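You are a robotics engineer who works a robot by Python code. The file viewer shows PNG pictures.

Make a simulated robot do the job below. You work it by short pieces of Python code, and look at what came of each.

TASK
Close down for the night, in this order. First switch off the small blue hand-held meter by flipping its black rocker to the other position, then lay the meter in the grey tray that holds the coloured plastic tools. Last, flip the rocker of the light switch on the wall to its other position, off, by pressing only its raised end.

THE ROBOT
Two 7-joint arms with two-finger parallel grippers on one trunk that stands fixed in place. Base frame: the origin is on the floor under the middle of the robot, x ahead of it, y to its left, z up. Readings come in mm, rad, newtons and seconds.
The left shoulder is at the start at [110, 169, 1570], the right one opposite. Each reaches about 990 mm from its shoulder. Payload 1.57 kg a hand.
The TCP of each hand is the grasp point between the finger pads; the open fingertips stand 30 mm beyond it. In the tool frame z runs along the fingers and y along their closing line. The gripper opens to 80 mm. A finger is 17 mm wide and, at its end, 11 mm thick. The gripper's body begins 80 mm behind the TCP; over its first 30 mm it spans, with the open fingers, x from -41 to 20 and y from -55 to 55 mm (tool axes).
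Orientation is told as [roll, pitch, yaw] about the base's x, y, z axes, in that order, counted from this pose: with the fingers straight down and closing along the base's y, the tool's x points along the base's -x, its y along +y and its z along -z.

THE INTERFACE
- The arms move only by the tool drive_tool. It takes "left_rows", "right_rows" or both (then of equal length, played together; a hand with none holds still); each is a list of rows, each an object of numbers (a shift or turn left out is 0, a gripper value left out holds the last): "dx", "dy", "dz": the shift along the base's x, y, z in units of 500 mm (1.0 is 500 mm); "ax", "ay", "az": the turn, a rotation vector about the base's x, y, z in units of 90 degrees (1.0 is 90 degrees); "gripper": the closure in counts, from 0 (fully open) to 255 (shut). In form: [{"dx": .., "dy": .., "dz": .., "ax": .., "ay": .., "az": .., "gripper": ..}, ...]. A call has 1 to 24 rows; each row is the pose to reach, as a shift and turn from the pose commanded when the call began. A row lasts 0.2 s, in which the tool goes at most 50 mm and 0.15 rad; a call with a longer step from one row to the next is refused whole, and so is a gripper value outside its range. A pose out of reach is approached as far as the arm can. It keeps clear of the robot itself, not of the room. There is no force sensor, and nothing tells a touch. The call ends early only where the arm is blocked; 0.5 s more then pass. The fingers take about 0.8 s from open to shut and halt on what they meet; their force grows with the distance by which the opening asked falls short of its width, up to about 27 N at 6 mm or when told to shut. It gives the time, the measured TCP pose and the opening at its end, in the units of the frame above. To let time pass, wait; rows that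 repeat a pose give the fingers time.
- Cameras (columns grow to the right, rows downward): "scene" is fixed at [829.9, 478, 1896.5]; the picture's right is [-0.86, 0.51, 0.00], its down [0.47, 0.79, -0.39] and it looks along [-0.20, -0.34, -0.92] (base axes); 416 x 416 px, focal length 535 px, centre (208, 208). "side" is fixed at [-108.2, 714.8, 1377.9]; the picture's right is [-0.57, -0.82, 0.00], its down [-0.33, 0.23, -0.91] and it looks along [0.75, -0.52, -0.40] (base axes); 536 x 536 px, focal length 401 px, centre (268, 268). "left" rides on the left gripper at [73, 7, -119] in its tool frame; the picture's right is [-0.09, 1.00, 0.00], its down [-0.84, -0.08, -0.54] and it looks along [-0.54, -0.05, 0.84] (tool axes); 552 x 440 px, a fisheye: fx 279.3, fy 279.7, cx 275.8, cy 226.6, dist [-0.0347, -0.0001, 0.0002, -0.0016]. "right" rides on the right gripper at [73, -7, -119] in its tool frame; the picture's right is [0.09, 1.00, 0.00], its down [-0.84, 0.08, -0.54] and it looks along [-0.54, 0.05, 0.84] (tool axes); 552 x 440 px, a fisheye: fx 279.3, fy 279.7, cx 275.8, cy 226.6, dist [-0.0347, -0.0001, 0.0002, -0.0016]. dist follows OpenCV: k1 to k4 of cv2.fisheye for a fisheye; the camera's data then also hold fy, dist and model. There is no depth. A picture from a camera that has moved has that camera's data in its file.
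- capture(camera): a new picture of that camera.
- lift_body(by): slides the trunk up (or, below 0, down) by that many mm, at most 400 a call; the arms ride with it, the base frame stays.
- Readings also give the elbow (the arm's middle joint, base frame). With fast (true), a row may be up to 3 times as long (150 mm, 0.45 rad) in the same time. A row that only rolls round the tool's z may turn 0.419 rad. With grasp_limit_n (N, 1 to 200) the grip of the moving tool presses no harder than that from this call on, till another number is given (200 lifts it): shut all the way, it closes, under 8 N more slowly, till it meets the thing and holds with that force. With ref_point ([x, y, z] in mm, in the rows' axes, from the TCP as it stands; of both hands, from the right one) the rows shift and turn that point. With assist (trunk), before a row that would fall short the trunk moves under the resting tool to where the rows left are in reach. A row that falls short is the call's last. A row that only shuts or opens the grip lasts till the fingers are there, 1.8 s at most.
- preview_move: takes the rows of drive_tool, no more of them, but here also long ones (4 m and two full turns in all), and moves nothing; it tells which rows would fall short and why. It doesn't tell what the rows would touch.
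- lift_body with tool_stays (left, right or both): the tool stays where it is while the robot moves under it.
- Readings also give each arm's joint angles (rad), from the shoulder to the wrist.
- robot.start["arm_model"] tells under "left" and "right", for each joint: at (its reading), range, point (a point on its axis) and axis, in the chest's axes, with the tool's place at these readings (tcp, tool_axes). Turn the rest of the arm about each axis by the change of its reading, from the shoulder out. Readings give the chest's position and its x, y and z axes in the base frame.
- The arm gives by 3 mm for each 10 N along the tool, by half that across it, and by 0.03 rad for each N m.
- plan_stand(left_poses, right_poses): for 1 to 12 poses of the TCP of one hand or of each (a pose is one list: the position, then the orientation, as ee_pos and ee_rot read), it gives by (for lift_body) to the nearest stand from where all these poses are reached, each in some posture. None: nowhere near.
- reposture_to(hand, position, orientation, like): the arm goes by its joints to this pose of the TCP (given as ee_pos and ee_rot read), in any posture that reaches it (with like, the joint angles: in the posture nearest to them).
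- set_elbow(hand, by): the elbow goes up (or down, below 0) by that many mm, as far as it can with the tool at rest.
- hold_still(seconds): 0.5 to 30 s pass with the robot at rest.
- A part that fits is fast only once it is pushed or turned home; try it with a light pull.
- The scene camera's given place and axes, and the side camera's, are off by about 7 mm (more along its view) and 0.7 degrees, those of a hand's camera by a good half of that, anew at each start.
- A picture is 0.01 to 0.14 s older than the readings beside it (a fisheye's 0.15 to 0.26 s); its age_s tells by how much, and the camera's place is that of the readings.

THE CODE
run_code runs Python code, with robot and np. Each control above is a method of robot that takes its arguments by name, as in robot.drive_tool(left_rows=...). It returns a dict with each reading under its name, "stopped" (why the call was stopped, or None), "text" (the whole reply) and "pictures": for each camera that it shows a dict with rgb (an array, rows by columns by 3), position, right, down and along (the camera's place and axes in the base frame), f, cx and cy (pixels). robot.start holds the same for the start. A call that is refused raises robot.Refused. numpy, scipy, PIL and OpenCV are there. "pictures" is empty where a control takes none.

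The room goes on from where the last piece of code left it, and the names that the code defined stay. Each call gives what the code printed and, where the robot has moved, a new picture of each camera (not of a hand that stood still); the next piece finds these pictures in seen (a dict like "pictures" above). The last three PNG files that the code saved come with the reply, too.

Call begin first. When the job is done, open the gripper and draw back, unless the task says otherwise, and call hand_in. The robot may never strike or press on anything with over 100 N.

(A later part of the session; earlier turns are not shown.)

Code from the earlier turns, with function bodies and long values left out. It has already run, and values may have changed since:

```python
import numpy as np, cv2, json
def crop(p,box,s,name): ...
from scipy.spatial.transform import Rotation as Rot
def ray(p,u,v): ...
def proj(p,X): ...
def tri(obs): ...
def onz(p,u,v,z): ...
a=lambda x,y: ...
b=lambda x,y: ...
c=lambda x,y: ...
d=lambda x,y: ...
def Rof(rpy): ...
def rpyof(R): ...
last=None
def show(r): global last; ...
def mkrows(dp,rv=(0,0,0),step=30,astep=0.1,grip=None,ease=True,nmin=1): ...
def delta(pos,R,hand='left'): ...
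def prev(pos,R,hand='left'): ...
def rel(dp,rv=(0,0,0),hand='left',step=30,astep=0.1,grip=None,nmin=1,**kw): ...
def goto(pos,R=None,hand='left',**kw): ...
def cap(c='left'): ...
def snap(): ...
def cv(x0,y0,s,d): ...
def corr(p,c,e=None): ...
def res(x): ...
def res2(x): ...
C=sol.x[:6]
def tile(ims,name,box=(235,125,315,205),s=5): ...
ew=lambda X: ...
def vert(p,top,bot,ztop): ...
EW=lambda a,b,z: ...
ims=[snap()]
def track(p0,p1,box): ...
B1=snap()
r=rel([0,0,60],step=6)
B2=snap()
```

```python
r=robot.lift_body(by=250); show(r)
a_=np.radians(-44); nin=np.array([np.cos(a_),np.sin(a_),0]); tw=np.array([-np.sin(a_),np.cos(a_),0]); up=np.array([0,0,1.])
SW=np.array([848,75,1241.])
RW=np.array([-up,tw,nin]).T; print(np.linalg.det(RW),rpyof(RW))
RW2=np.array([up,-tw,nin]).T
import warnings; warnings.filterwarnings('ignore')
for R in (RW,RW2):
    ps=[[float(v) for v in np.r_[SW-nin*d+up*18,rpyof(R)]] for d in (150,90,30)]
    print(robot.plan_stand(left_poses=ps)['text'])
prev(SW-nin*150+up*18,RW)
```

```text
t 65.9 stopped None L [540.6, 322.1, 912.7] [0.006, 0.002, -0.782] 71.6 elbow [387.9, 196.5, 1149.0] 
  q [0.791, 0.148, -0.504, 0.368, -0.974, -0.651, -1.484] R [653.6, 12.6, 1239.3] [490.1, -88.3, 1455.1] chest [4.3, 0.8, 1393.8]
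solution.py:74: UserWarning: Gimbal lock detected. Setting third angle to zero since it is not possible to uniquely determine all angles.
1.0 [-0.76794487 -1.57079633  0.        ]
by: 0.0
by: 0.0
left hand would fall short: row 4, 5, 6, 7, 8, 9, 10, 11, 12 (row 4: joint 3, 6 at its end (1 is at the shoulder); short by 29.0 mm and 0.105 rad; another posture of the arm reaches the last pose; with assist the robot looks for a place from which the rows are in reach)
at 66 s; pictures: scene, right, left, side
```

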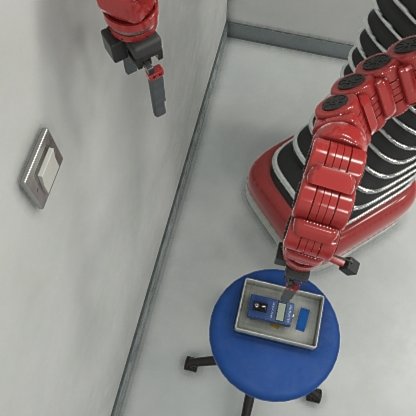

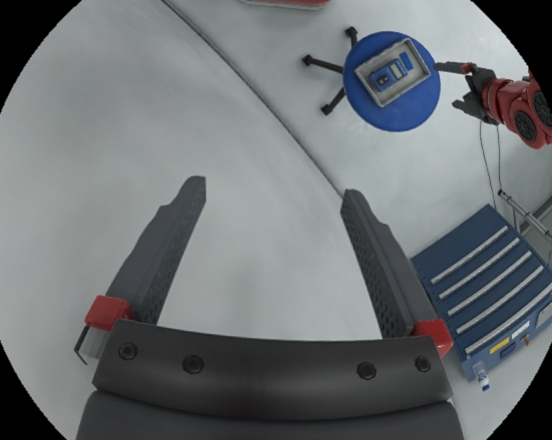

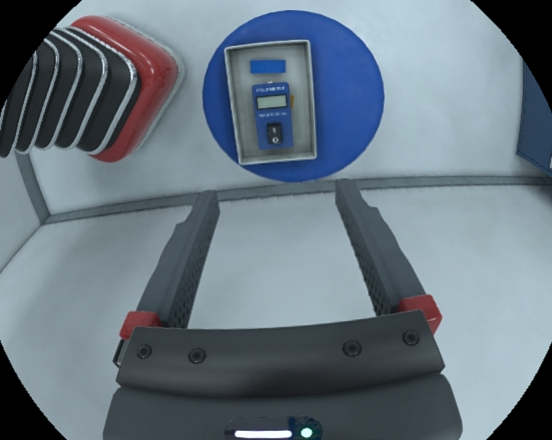

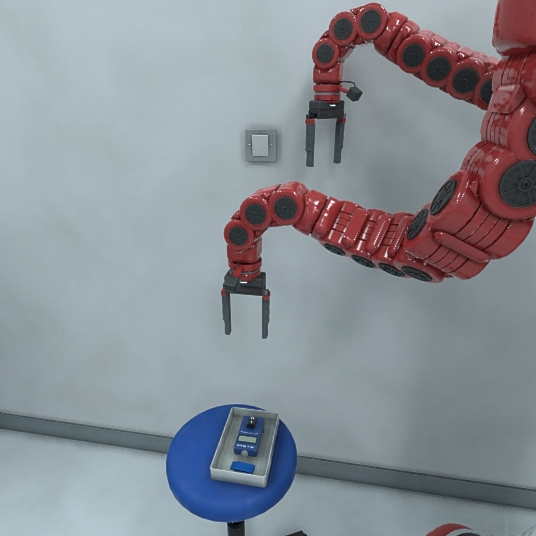

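```python
def rowsto(wps,hand='left'):
    rows=[]
    for pos,R in wps:
        dp,rv=delta(pos,R,hand)
        rows.append(dict(zip(['dx','dy','dz','ax','ay','az'],[float(x) for x in np.r_[dp/500,rv/(np.pi/2)]])))
    return rows
def pitchR(deg): return Rot.from_rotvec(-tw*np.radians(deg)).as_matrix()@Rof([0,0,a_])
look=SW-nin*150+up*18
print(look)
for nm,wps in dict(
  A=[([660,330,950],pitchR(0)),([690,300,1050],pitchR(40)),([720,220,1200],pitchR(80)),(look,RW),(SW-nin*30+up*18,RW)],
  B=[([600,300,930],pitchR(45)),([680,240,1050],pitchR(90)),(look,RW),(SW-nin*30+up*18,RW)],
  C=[([700,330,950],pitchR(0)),([740,240,1050],pitchR(60)),(look,pitchR(70)),(SW-nin*30+up*18,pitchR(70))],
  ).items():
    print(nm,robot.preview_move(left_rows=rowsto(wps))['text'])
```

```text
[ 740.09902995  179.19875557 1259.        ]
A every row is in reach
B every row is in reach
C left hand would fall short: row 1 (row 1: the arm can't take that pose from this posture; short by 10.0 mm and 0.0 rad; another posture of the arm reaches the last pose; with assist the robot looks for a place from which the rows are in reach)
at 66 s; pictures: scene, side
```

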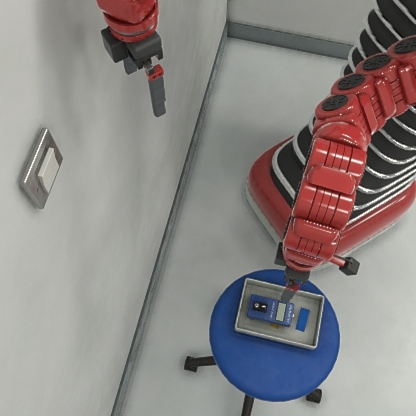

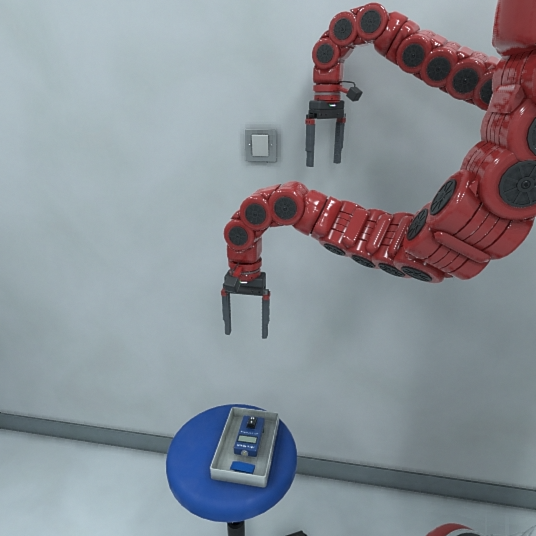

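```python
for pos,R in [([660,330,950],pitchR(0)),([690,300,1050],pitchR(40)),([720,220,1200],pitchR(80)),(look,RW)]:
    r=goto(pos,R,step=20,astep=0.08)
    if r['stopped'] or np.linalg.norm(np.array(r['left_ee_pos'])-pos)>12: print(r['text']); break
robot.hold_still(seconds=0.5)
W1=snap()
```

```text
t 68.1 stopped None L [662.2, 330.3, 950.4] [-0.001, -0.005, -0.77] 71.6 elbow [466.8, 298.2, 1228.2] 
  q [0.803, 0.396, -0.353, 0.103, -0.241, -0.559, -0.93] R [653.5, 13.0, 1239.7] [490.1, -88.3, 1455.1] chest [4.3, 1.1, 1393.8]
t 70.5 stopped None L [688.1, 299.0, 1049.4] [0.0, -0.696, -0.767] 71.6 elbow [398.9, 325.0, 1200.7] 
  q [1.154, 0.269, -0.506, 0.257, 0.002, -0.602, -1.169] R [653.8, 13.6, 1238.7] [490.1, -88.3, 1455.1] chest [4.3, 1.2, 1393.8]
t 72.8 stopped None L [719.0, 221.4, 1199.6] [0.006, -1.393, -0.77] 71.6 elbow [385.1, 293.3, 1173.5] 
  q [1.18, 0.197, -0.571, 0.307, 0.449, -0.557, -1.162] R [653.7, 13.5, 1239.2] [487.2, -87.3, 1456.3] chest [3.9, 1.6, 1384.5]
t 74.3 stopped None L [741.4, 178.0, 1257.7] [-0.891, -1.569, 0.116] 71.6 elbow [397.5, 267.7, 1179.0] 
  q [1.065, 0.213, -0.555, 0.304, 0.609, -0.497, -1.122] R [653.8, 13.5, 1238.7] [490.1, -89.7, 1454.1] chest [4.0, 1.5, 1384.3]
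at 75 s; pictures: scene, left, side
```

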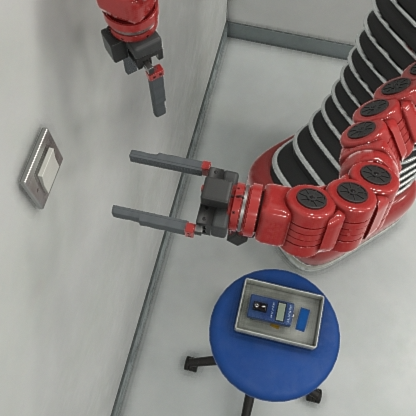

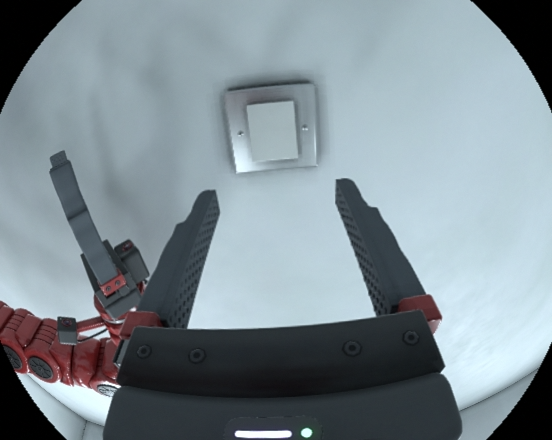

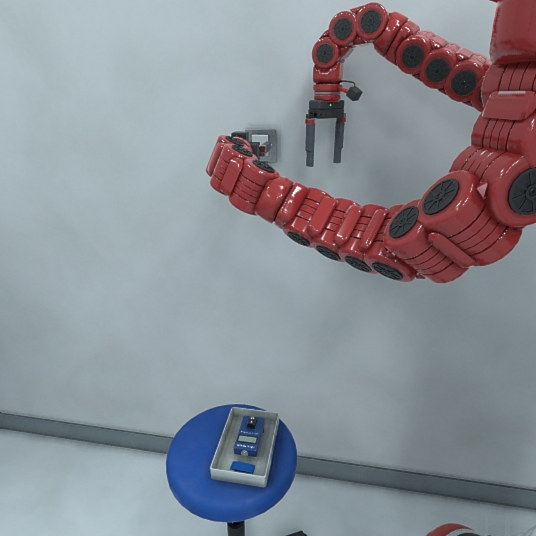

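```python
r=goto(SW-nin*85+tw*90+up*40,RW,step=12); robot.hold_still(seconds=0.5)
W2=snap()
r=goto(SW-nin*85+tw*0+up*18,RW,step=12); robot.hold_still(seconds=0.5)
W3=snap()
box={}
for nm,p,s in (('a',W1,8),('b',W2,6),('c',W3,6)):
    u,v=proj(corr(p,C),SW); h=int(480/s); box[nm]=(int(u-h),int(v-h),s); print(nm,box[nm])
    crop(p,(int(u-h),int(v-h),int(u-h)+2*h,int(v-h)+2*h),s,nm+'.png')
```

```text
t 78.2 stopped None L [849.7, 197.5, 1282.9] [-3.128, -1.566, 2.361] 71.6 elbow [472.8, 341.6, 1264.7] 
  q [0.747, 0.45, -0.241, 0.077, 1.417, -0.351, -1.454] R [653.7, 13.7, 1238.8] [485.1, -89.6, 1455.8] chest [6.0, 1.8, 1395.4]
t 81.0 stopped None L [785.2, 135.6, 1257.5] [-2.562, -1.569, 1.794] 71.6 elbow [417.2, 270.6, 1205.8] 
  q [1.101, 0.272, -0.574, 0.194, 0.707, -0.377, -1.227] R [653.8, 13.8, 1238.8] [485.1, -89.6, 1455.8] chest [5.8, 1.7, 1395.6]
a (212, 68, 8)
b (74, 50, 6)
c (192, 62, 6)
at 82 s; pictures: scene, left, side, a.png, b.png, c.png
```

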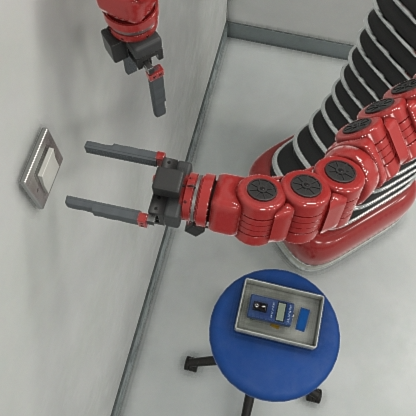

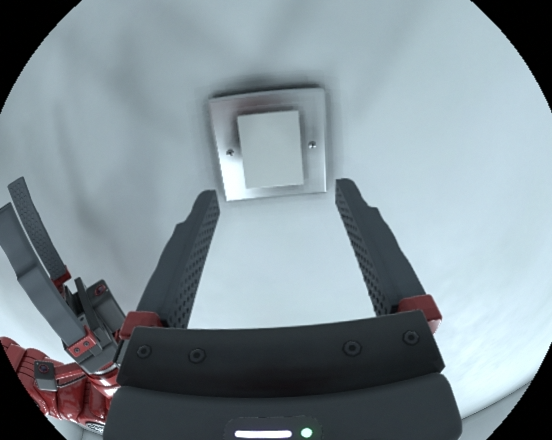

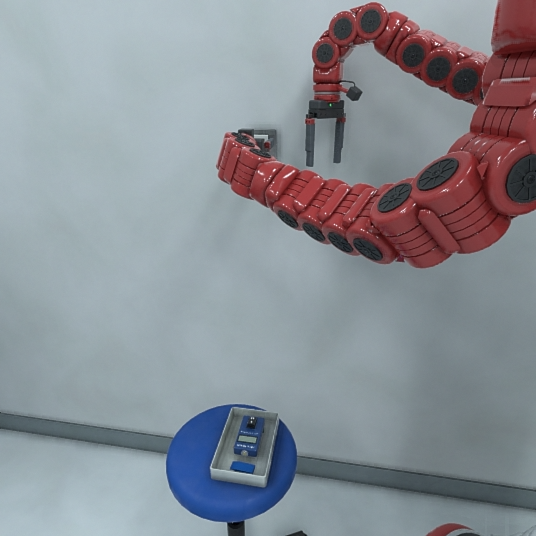

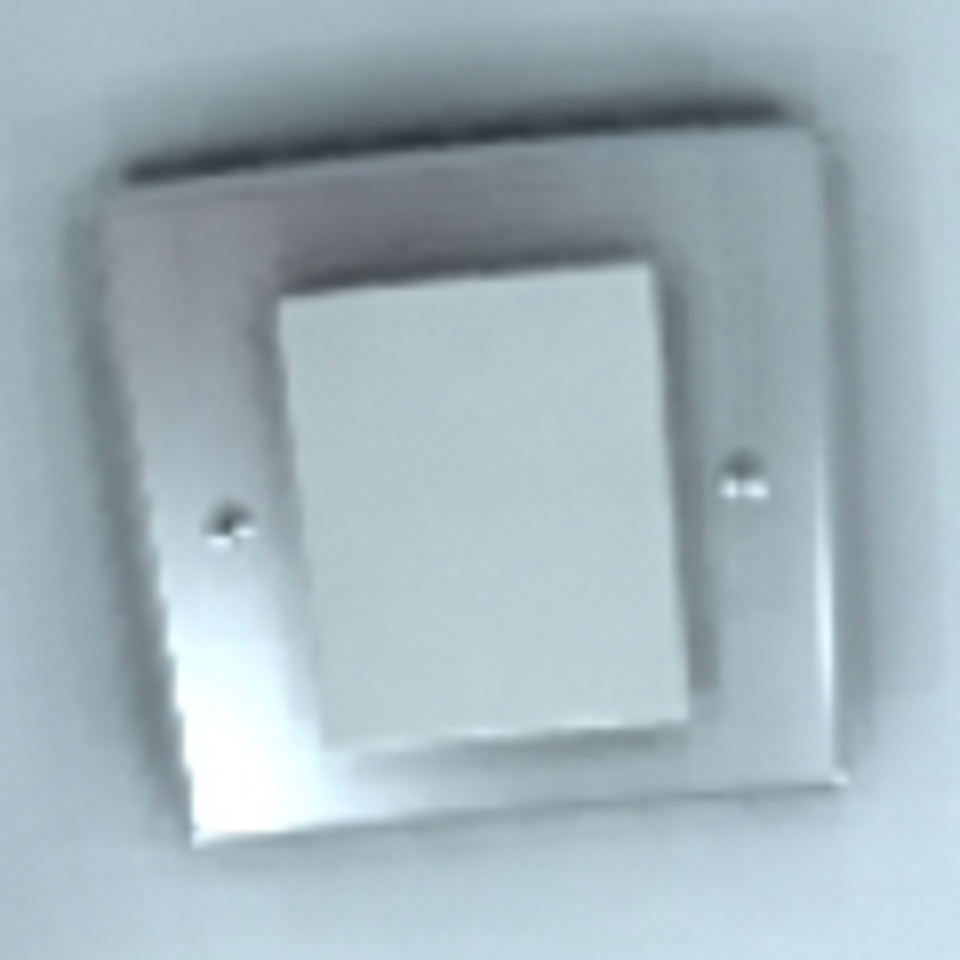

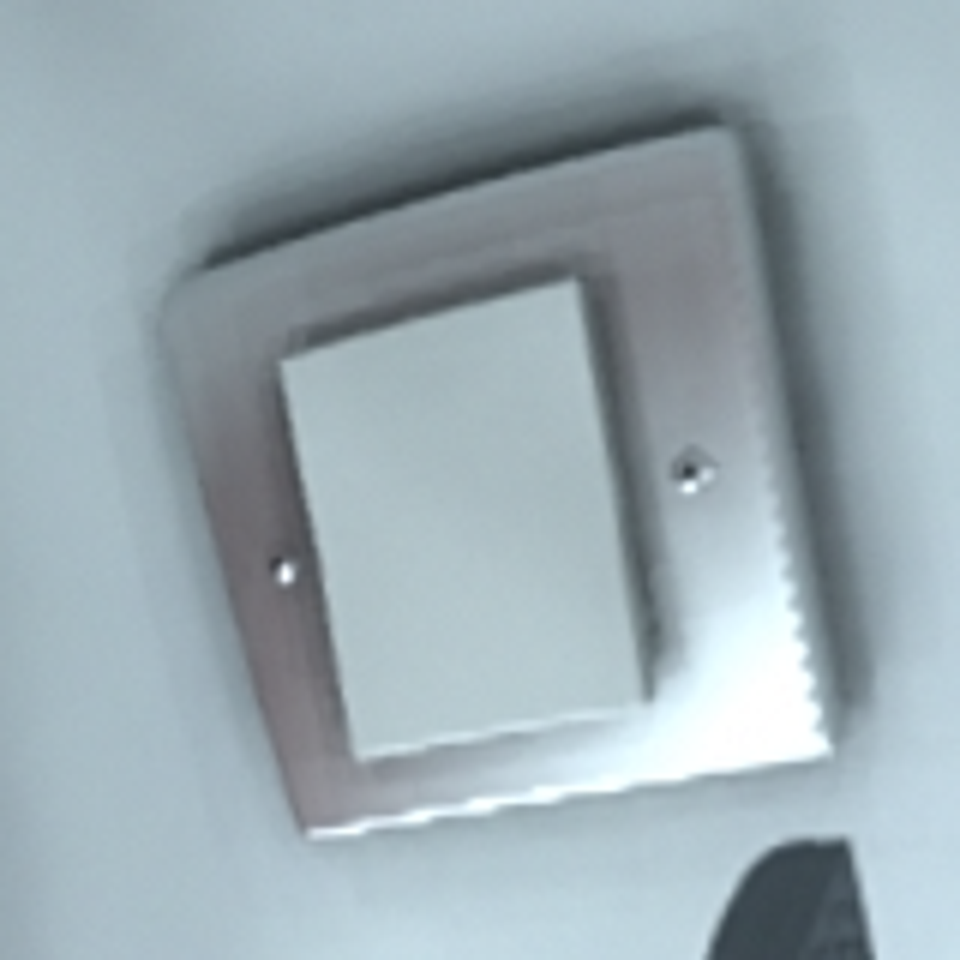

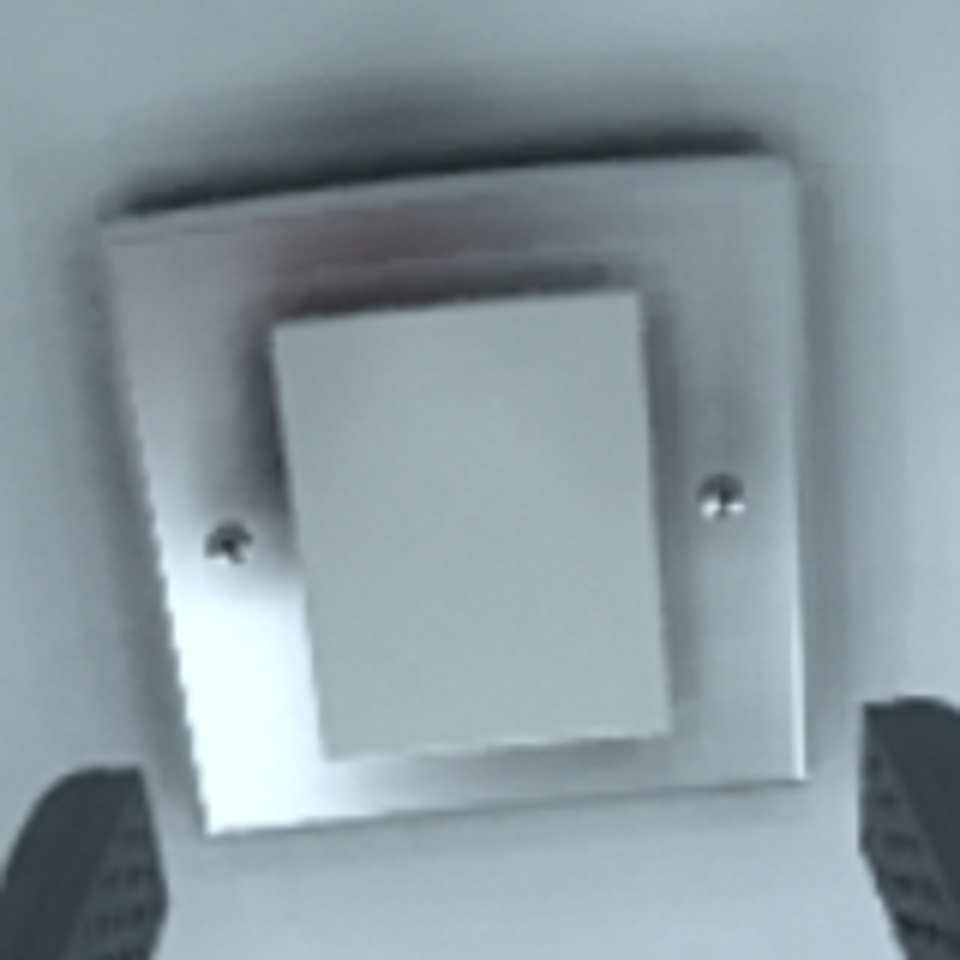

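```python
pa=dict(bR=(279,299),bL=(652,262),tL=(688,720),tR=(327,750),sR=(229,525),sL=(744,477),ptR=(193,845),ptL=(843,785),pbL=(825,125))
pb=dict(bR=(281,362),bL=(577,279),tL=(643,703),tR=(360,760),sR=(284,570),sL=(692,471),ptR=(305,838),ptL=(833,755),pbL=(738,124))
pc=dict(bR=(273,326),bL=(638,292),tL=(669,735),tR=(328,759),sR=(229,543),sL=(722,497),ptR=(207,835),ptL=(806,779),pbL=(792,155))
oa,obb,oc=cv(*box['a'],pa),cv(*box['b'],pb),cv(*box['c'],pc)
loc=lambda X:np.array([(X-SW)@nin,(X-SW)@tw,X[2]-SW[2]]).round(1)
WP={}
for n in pa:
    X,er=tri([(corr(W1,C),*oa[n]),(corr(W2,C),*obb[n]),(corr(W3,C),*oc[n])]); WP[n]=X
    X2,_=tri([(corr(W2,C),*obb[n]),(corr(W3,C),*oc[n])])
    print(n,loc(X),er,loc(X2))
S_before=cap('scene')
crop(S_before,(0,110,110,220),8,'a.png')
```

```text
bR [ -7.5 -22.1 -25.9] [1.7, 1.0, 0.8] [ -6.4 -22.9 -25. ]
bL [ -6.1  21.3 -25.7] [1.7, 0.6, 1.0] [ -5.9  21.1 -24.8]
tL [-14.1  21.   29.3] [1.5, 0.3, 1.6] [-13.4  20.8  30.4]
tR [-13.1 -22.6  29.6] [1.9, 1.1, 0.9] [-12.1 -23.1  31. ]
sR [ -3.1 -32.3   2.5] [2.2, 1.6, 0.8] [ -1.4 -33.4   4. ]
sL [-2.9 30.4  2.3] [1.7, 0.7, 1.0] [-2.2 30.1  3.3]
ptR [ -3.4 -42.7  43.5] [1.6, 0.8, 0.9] [ -2.5 -43.2  44.8]
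ptL [-0.6 40.8 44.4] [1.6, 0.7, 1.1] [ 0.6 40.5 45.8]
pbL [  1.3  42.7 -40.8] [1.8, 0.7, 1.1] [  2.7  42.1 -40.1]
at 82 s; pictures: a.png
```

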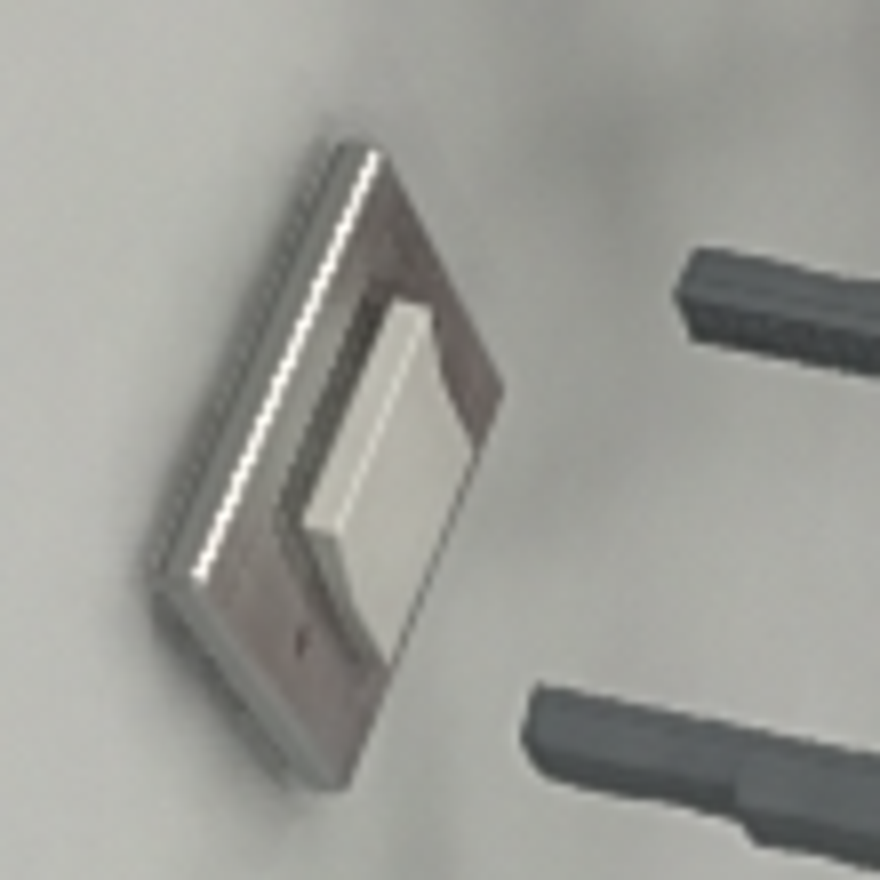

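```python
r=robot.drive_tool(left_rows=[{'gripper':255}]); show(r)
r=goto(SW-nin*68-tw*1+up*22,RW,step=5)
print(loc(np.array(last['left_ee_pos'])))
r=goto(SW-nin*55-tw*1+up*22,RW,step=4)
r=robot.hold_still(seconds=0.5); show(r)
print(loc(np.array(last['left_ee_pos'])),'tip',loc(np.array(last['left_ee_pos'])+Rof(last['left_ee_rot'])@[0,0,30]))
W4=snap()
crop(W4,(180,70,380,270),5,'a.png')
crop(cap('scene'),(0,110,110,220),8,'b.png')
```

```text
t 84.2 stopped None L [785.2, 135.8, 1257.5] [1.038, -1.567, -1.802] 0.0 elbow [419.3, 273.1, 1206.5] 
  q [1.098, 0.272, -0.574, 0.195, 0.7, -0.379, -1.225] R [653.7, 13.5, 1238.8] [485.1, -89.6, 1455.8] chest [5.8, 1.5, 1395.6]
t 85.8 stopped None L [798.4, 119.9, 1264.9] [-1.382, -1.567, 0.615] 0.0 elbow [433.0, 266.6, 1212.7] 
  q [1.012, 0.298, -0.536, 0.19, 0.77, -0.358, -1.194] R [653.7, 13.4, 1238.9] [485.1, -89.6, 1455.8] chest [4.6, 0.9, 1393.6]
[-66.9  -2.2  23.9]
t 87.1 stopped None L [807.4, 112.8, 1263.6] [2.364, -1.565, -3.132] 0.0 elbow [439.2, 267.8, 1212.4] 
  q [0.974, 0.316, -0.511, 0.176, 0.84, -0.339, -1.23] R [653.7, 13.5, 1238.8] [485.1, -89.6, 1455.8] chest [4.7, 0.9, 1393.6]
t 87.6 stopped None L [807.4, 112.6, 1264.0] [2.389, -1.565, 3.13] 0.0 elbow [439.2, 267.8, 1212.4] 
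  q [0.972, 0.316, -0.51, 0.176, 0.841, -0.34, -1.232] R [653.8, 13.5, 1238.9] [485.1, -89.6, 1455.8] chest [4.7, 0.9, 1393.6]
[-55.3  -1.2  23. ] tip [-25.3  -1.   23.1]
at 88 s; pictures: scene, left, side, a.png, b.png
```

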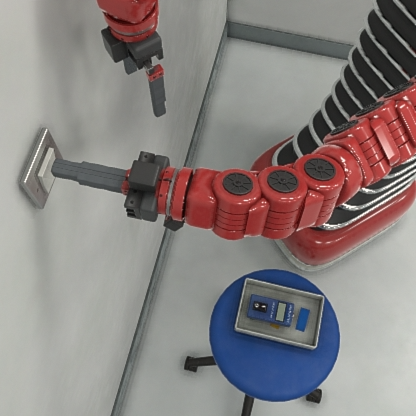

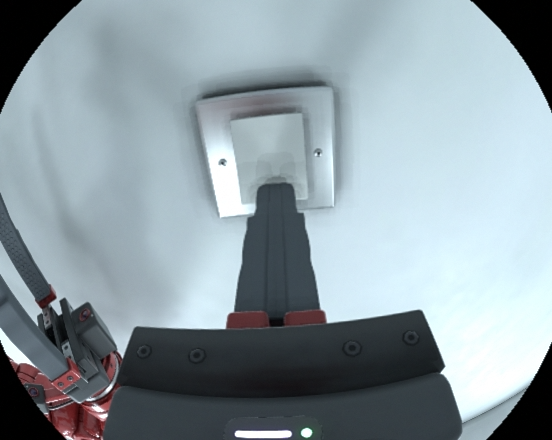

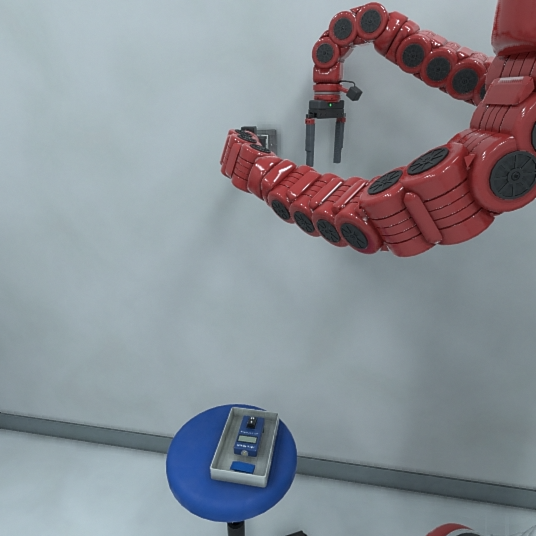

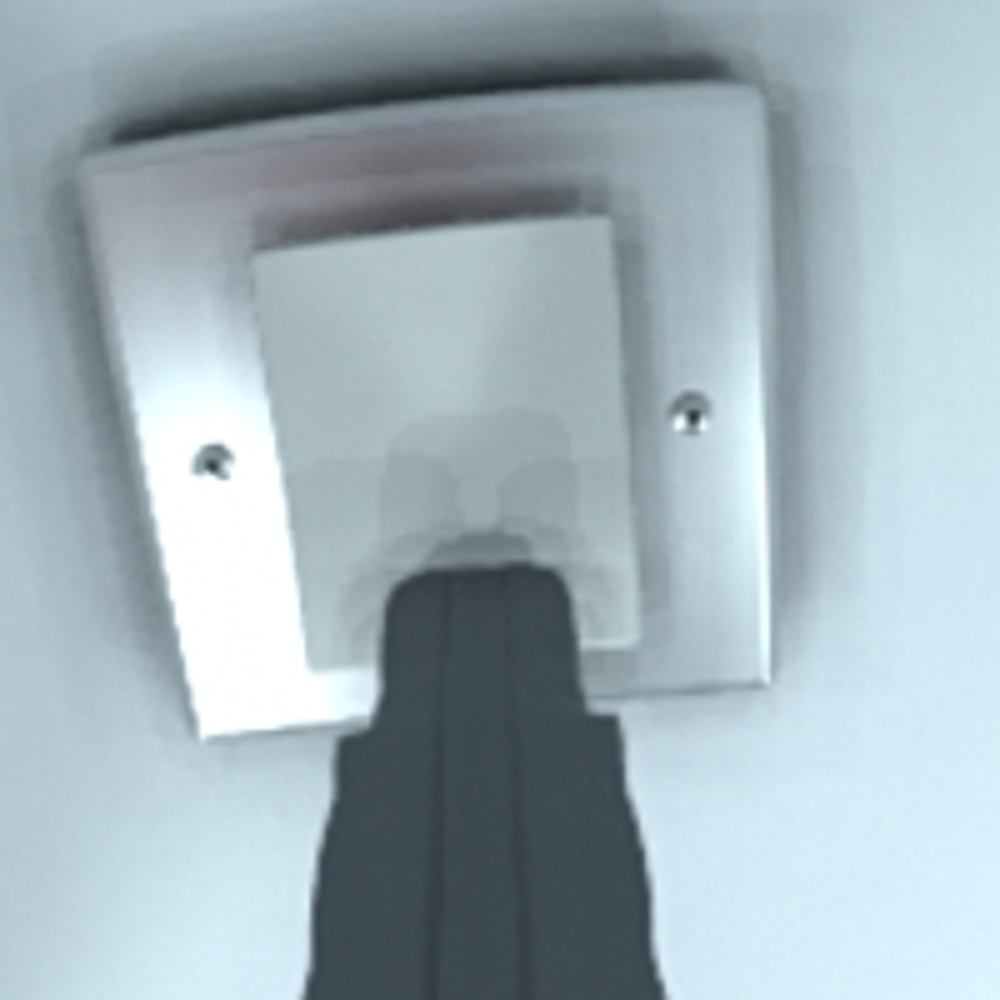

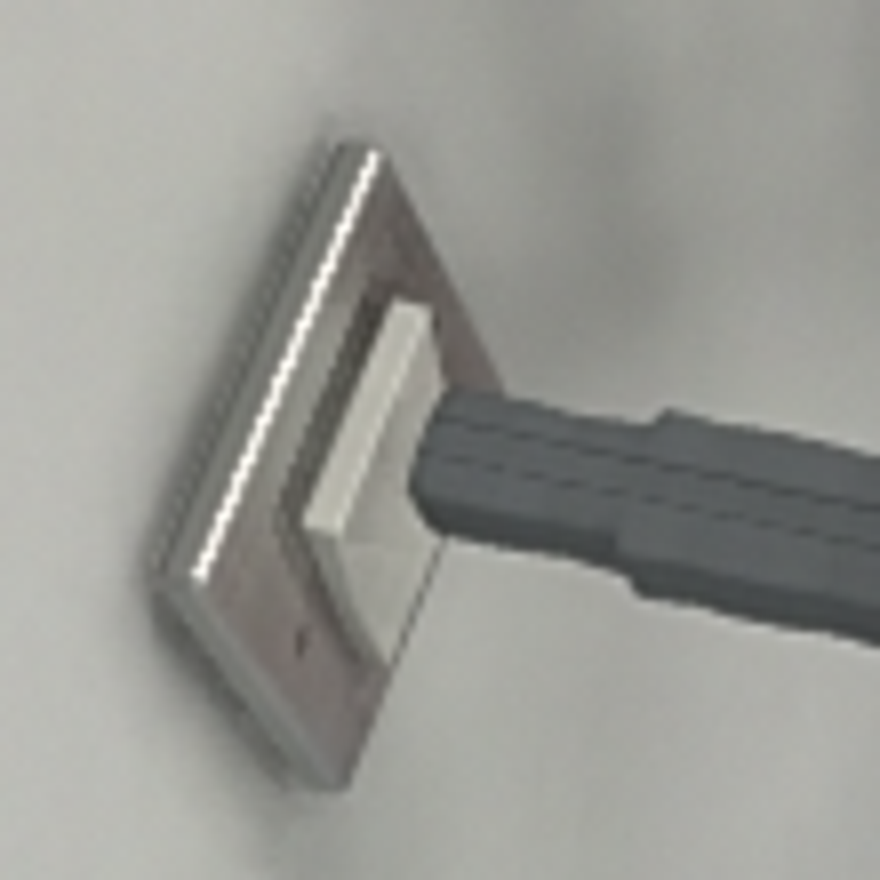

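```python
r=rel(nin*7-up*1,step=2.5)
sc=[cap('scene')]; hc=[snap()]
print(loc(np.array(last['left_ee_pos'])))
for i in range(3):
    r=rel(nin*2,nmin=2); sc.append(cap('scene')); hc.append(snap()); print(loc(np.array(last['left_ee_pos'])))
tile(sc,'a.png',box=(15,122,75,212),s=6)
tile(hc,'b.png',box=(200,80,350,230),s=2.6)
```

```text
t 88.7 stopped None L [813.0, 108.6, 1261.1] [2.501, -1.565, 3.014] 0.0 elbow [441.5, 266.8, 1213.6] 
  q [0.953, 0.325, -0.499, 0.168, 0.874, -0.33, -1.244] R [653.7, 13.4, 1238.8] [485.1, -89.6, 1455.8] chest [4.8, 0.8, 1393.6]
[-48.5  -0.1  20.1]
t 89.7 stopped None L [814.1, 105.6, 1261.9] [2.453, -1.563, 3.062] 0.0 elbow [444.0, 266.7, 1216.3] 
  q [0.942, 0.328, -0.496, 0.164, 0.888, -0.326, -1.25] R [653.8, 13.5, 1238.8] [485.1, -89.6, 1455.8] chest [4.8, 0.9, 1393.6]
[-45.6  -1.5  20.9]
t 90.4 stopped None L [815.7, 106.0, 1261.7] [2.488, -1.565, 3.028] 0.0 elbow [443.9, 267.6, 1216.7] 
  q [0.939, 0.33, -0.492, 0.164, 0.895, -0.325, -1.251] R [653.8, 13.5, 1238.8] [485.1, -89.6, 1455.8] chest [4.8, 0.9, 1393.6]
[-44.8  -0.1  20.7]
t 91.0 stopped None L [816.2, 105.9, 1262.2] [2.356, -1.563, -3.122] 0.0 elbow [444.1, 269.4, 1214.0] 
  q [0.934, 0.333, -0.489, 0.161, 0.904, -0.323, -1.253] R [654.0, 13.5, 1239.7] [485.1, -89.6, 1455.8] chest [4.1, 1.3, 1393.6]
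[-44.3   0.1  21.2]
at 91 s; pictures: scene, left, side, a.png, b.png
```

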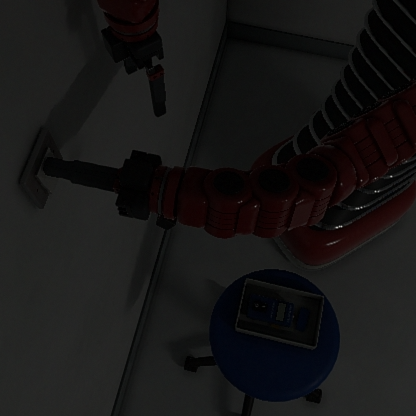

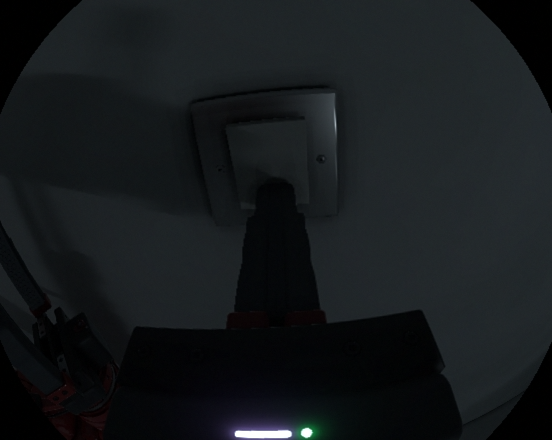

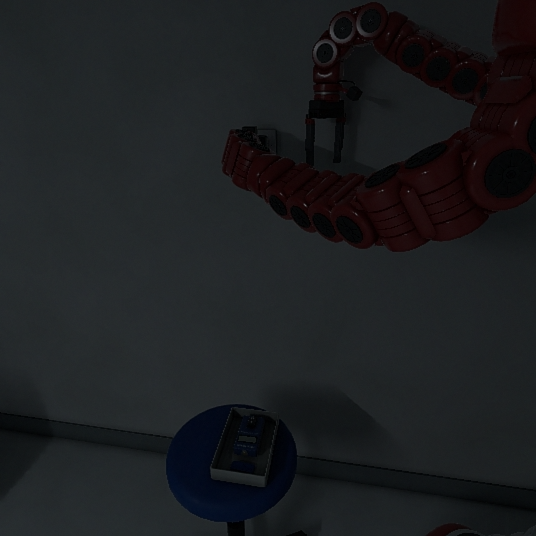

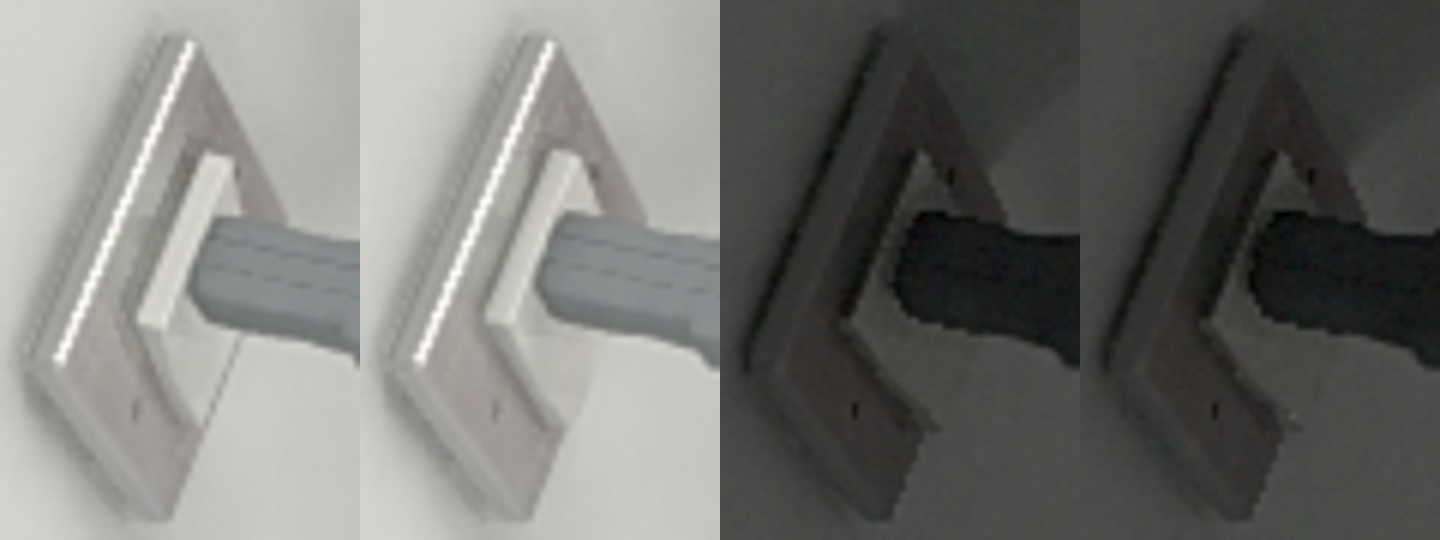

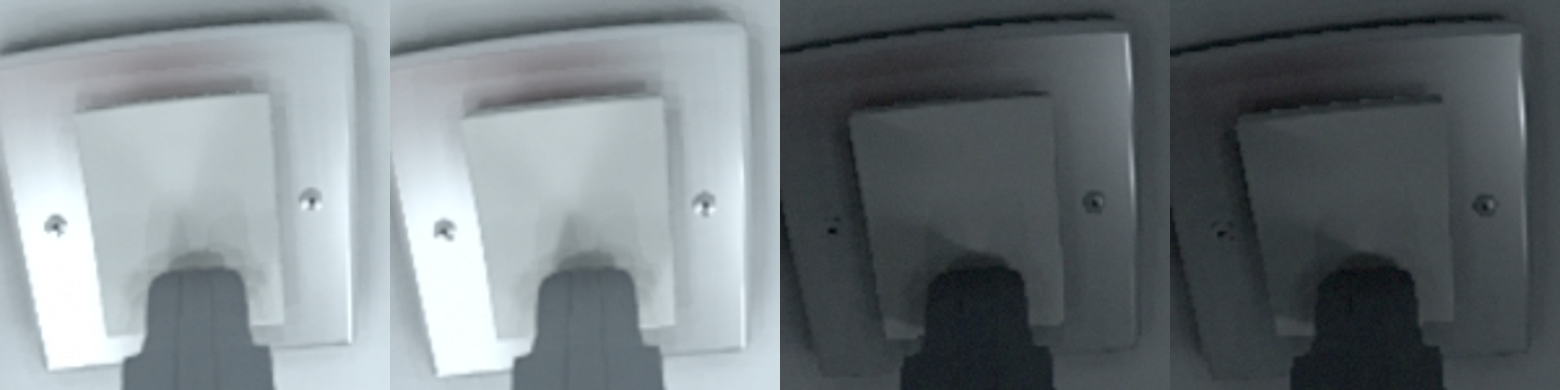

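```python
r=rel(-nin*30,step=6)
r=rel(-nin*100,step=15)
r=robot.drive_tool(left_rows=[{'gripper':0}]); show(r)
r=robot.hold_still(seconds=3); show(r)
def bright(p,g=4):
    q=dict(p); q['rgb']=np.clip(p['rgb'].astype(float)*g,0,255).astype(np.uint8); return q
F=cap('scene'); G=cap('side')
crop(bright(F),(0,110,110,220),8,'a.png')
crop(bright(F),(190,256,350,416),6,'b.png')
crop(bright(G),(150,386,310,536),6,'c.png')
```

```text
t 92.5 stopped None L [795.9, 124.8, 1261.9] [2.294, -1.562, -3.062] 0.0 elbow [428.6, 265.8, 1202.9] 
  q [0.984, 0.288, -0.517, 0.208, 0.768, -0.372, -1.197] R [654.4, 13.1, 1239.4] [485.1, -89.6, 1455.8] chest [4.5, 0.9, 1393.6]
t 95.1 stopped None L [723.9, 193.7, 1262.5] [2.925, -1.568, 2.586] 0.0 elbow [393.4, 276.6, 1171.6] 
  q [0.991, 0.206, -0.478, 0.346, 0.719, -0.527, -1.077] R [654.2, 13.2, 1240.0] [485.1, -89.6, 1455.8] chest [5.0, 1.1, 1394.9]
t 96.0 stopped None L [723.5, 194.2, 1262.5] [-2.458, -1.566, 1.685] 80.3 elbow [390.8, 276.8, 1171.0] 
  q [0.991, 0.204, -0.478, 0.346, 0.717, -0.527, -1.072] R [654.1, 13.2, 1239.9] [485.1, -89.6, 1455.8] chest [5.0, 1.2, 1394.8]
t 99.0 stopped None L [723.5, 194.2, 1262.5] [-2.479, -1.567, 1.706] 80.3 elbow [390.8, 276.8, 1171.0] 
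  q [0.991, 0.204, -0.478, 0.346, 0.717, -0.527, -1.072] R [654.1, 13.2, 1240.0] [485.1, -89.6, 1455.8] chest [5.0, 1.2, 1394.8]
at 99 s; pictures: scene, left, side, a.png, b.png, c.png
```

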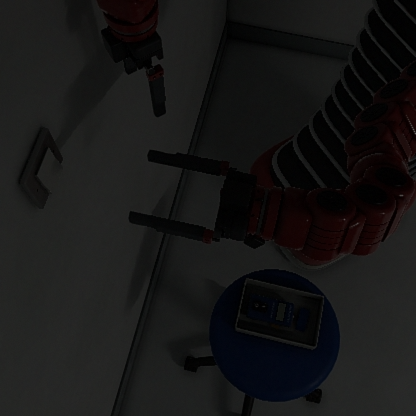

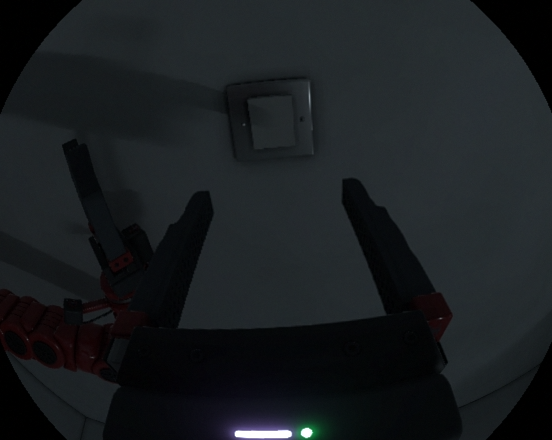

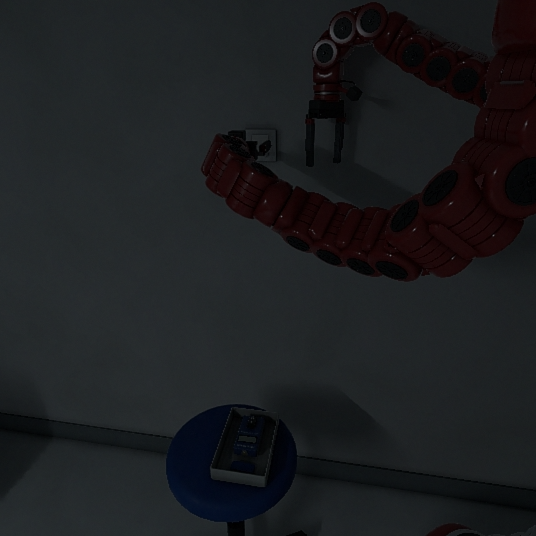

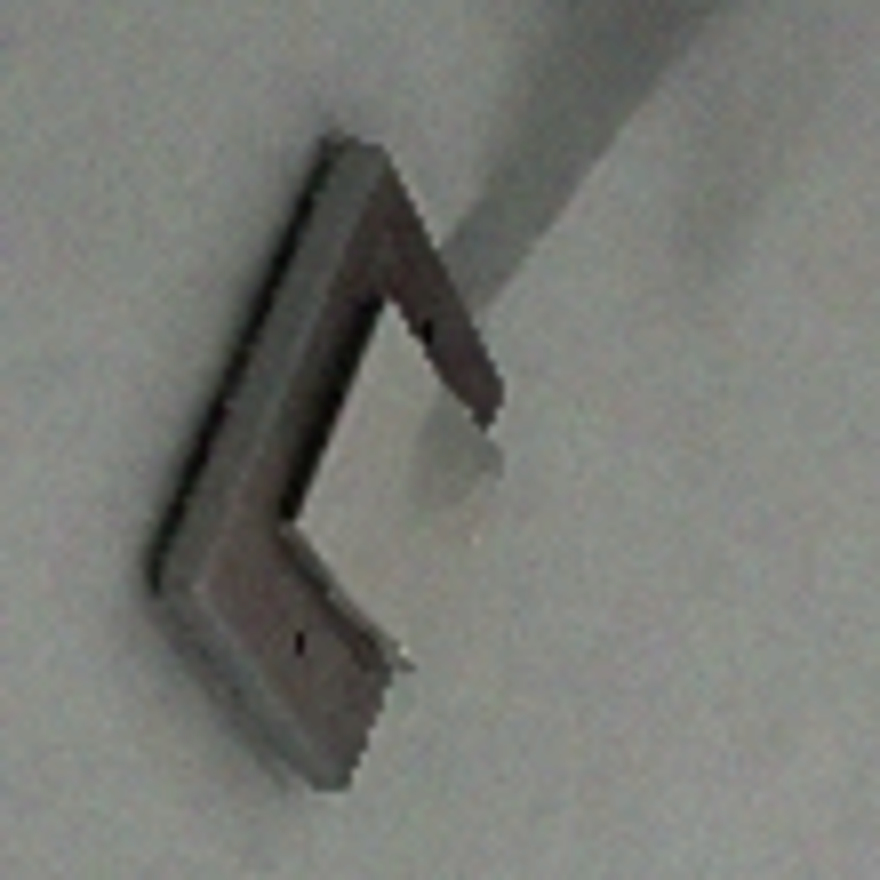

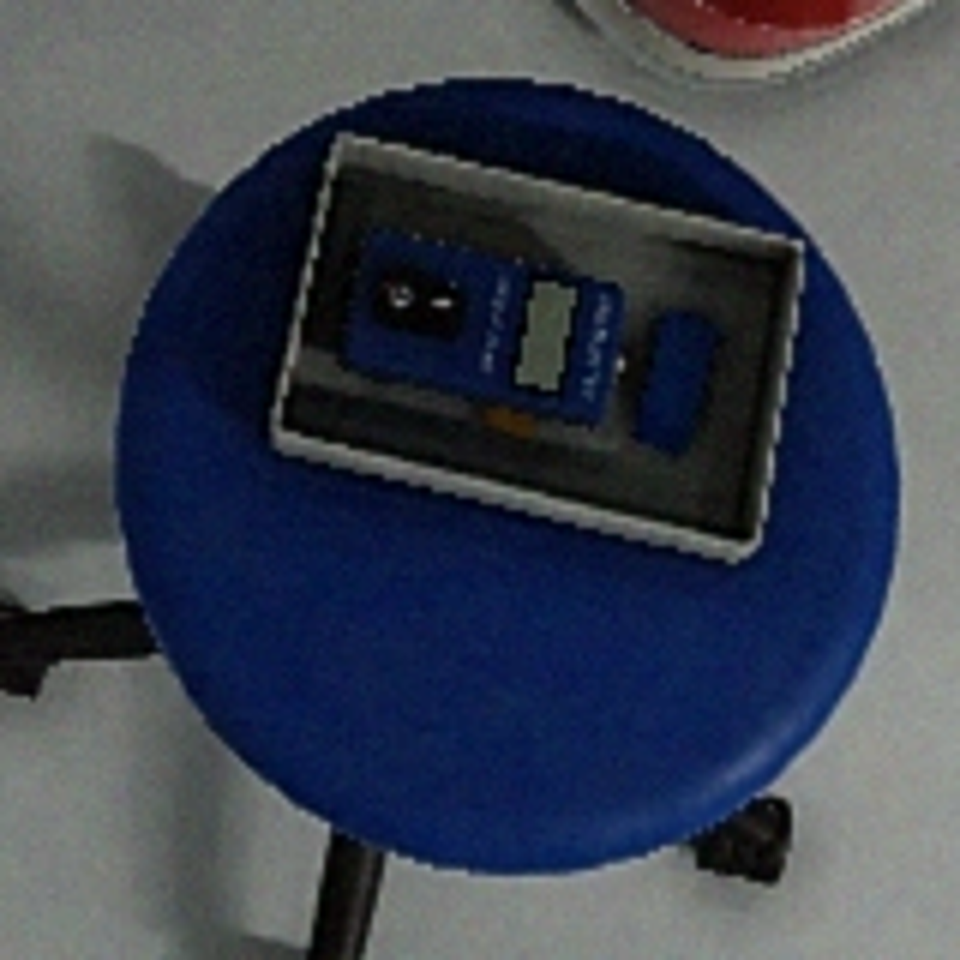

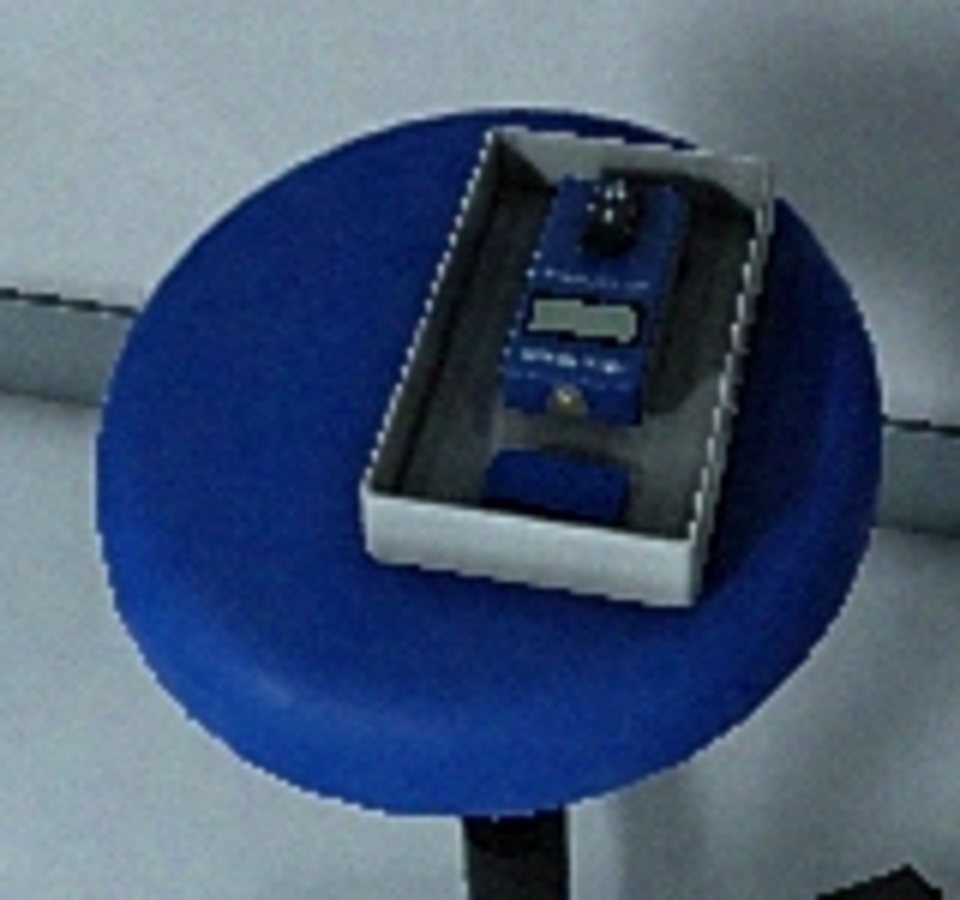

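Request:
hand_in()

```text
Handed in.
```

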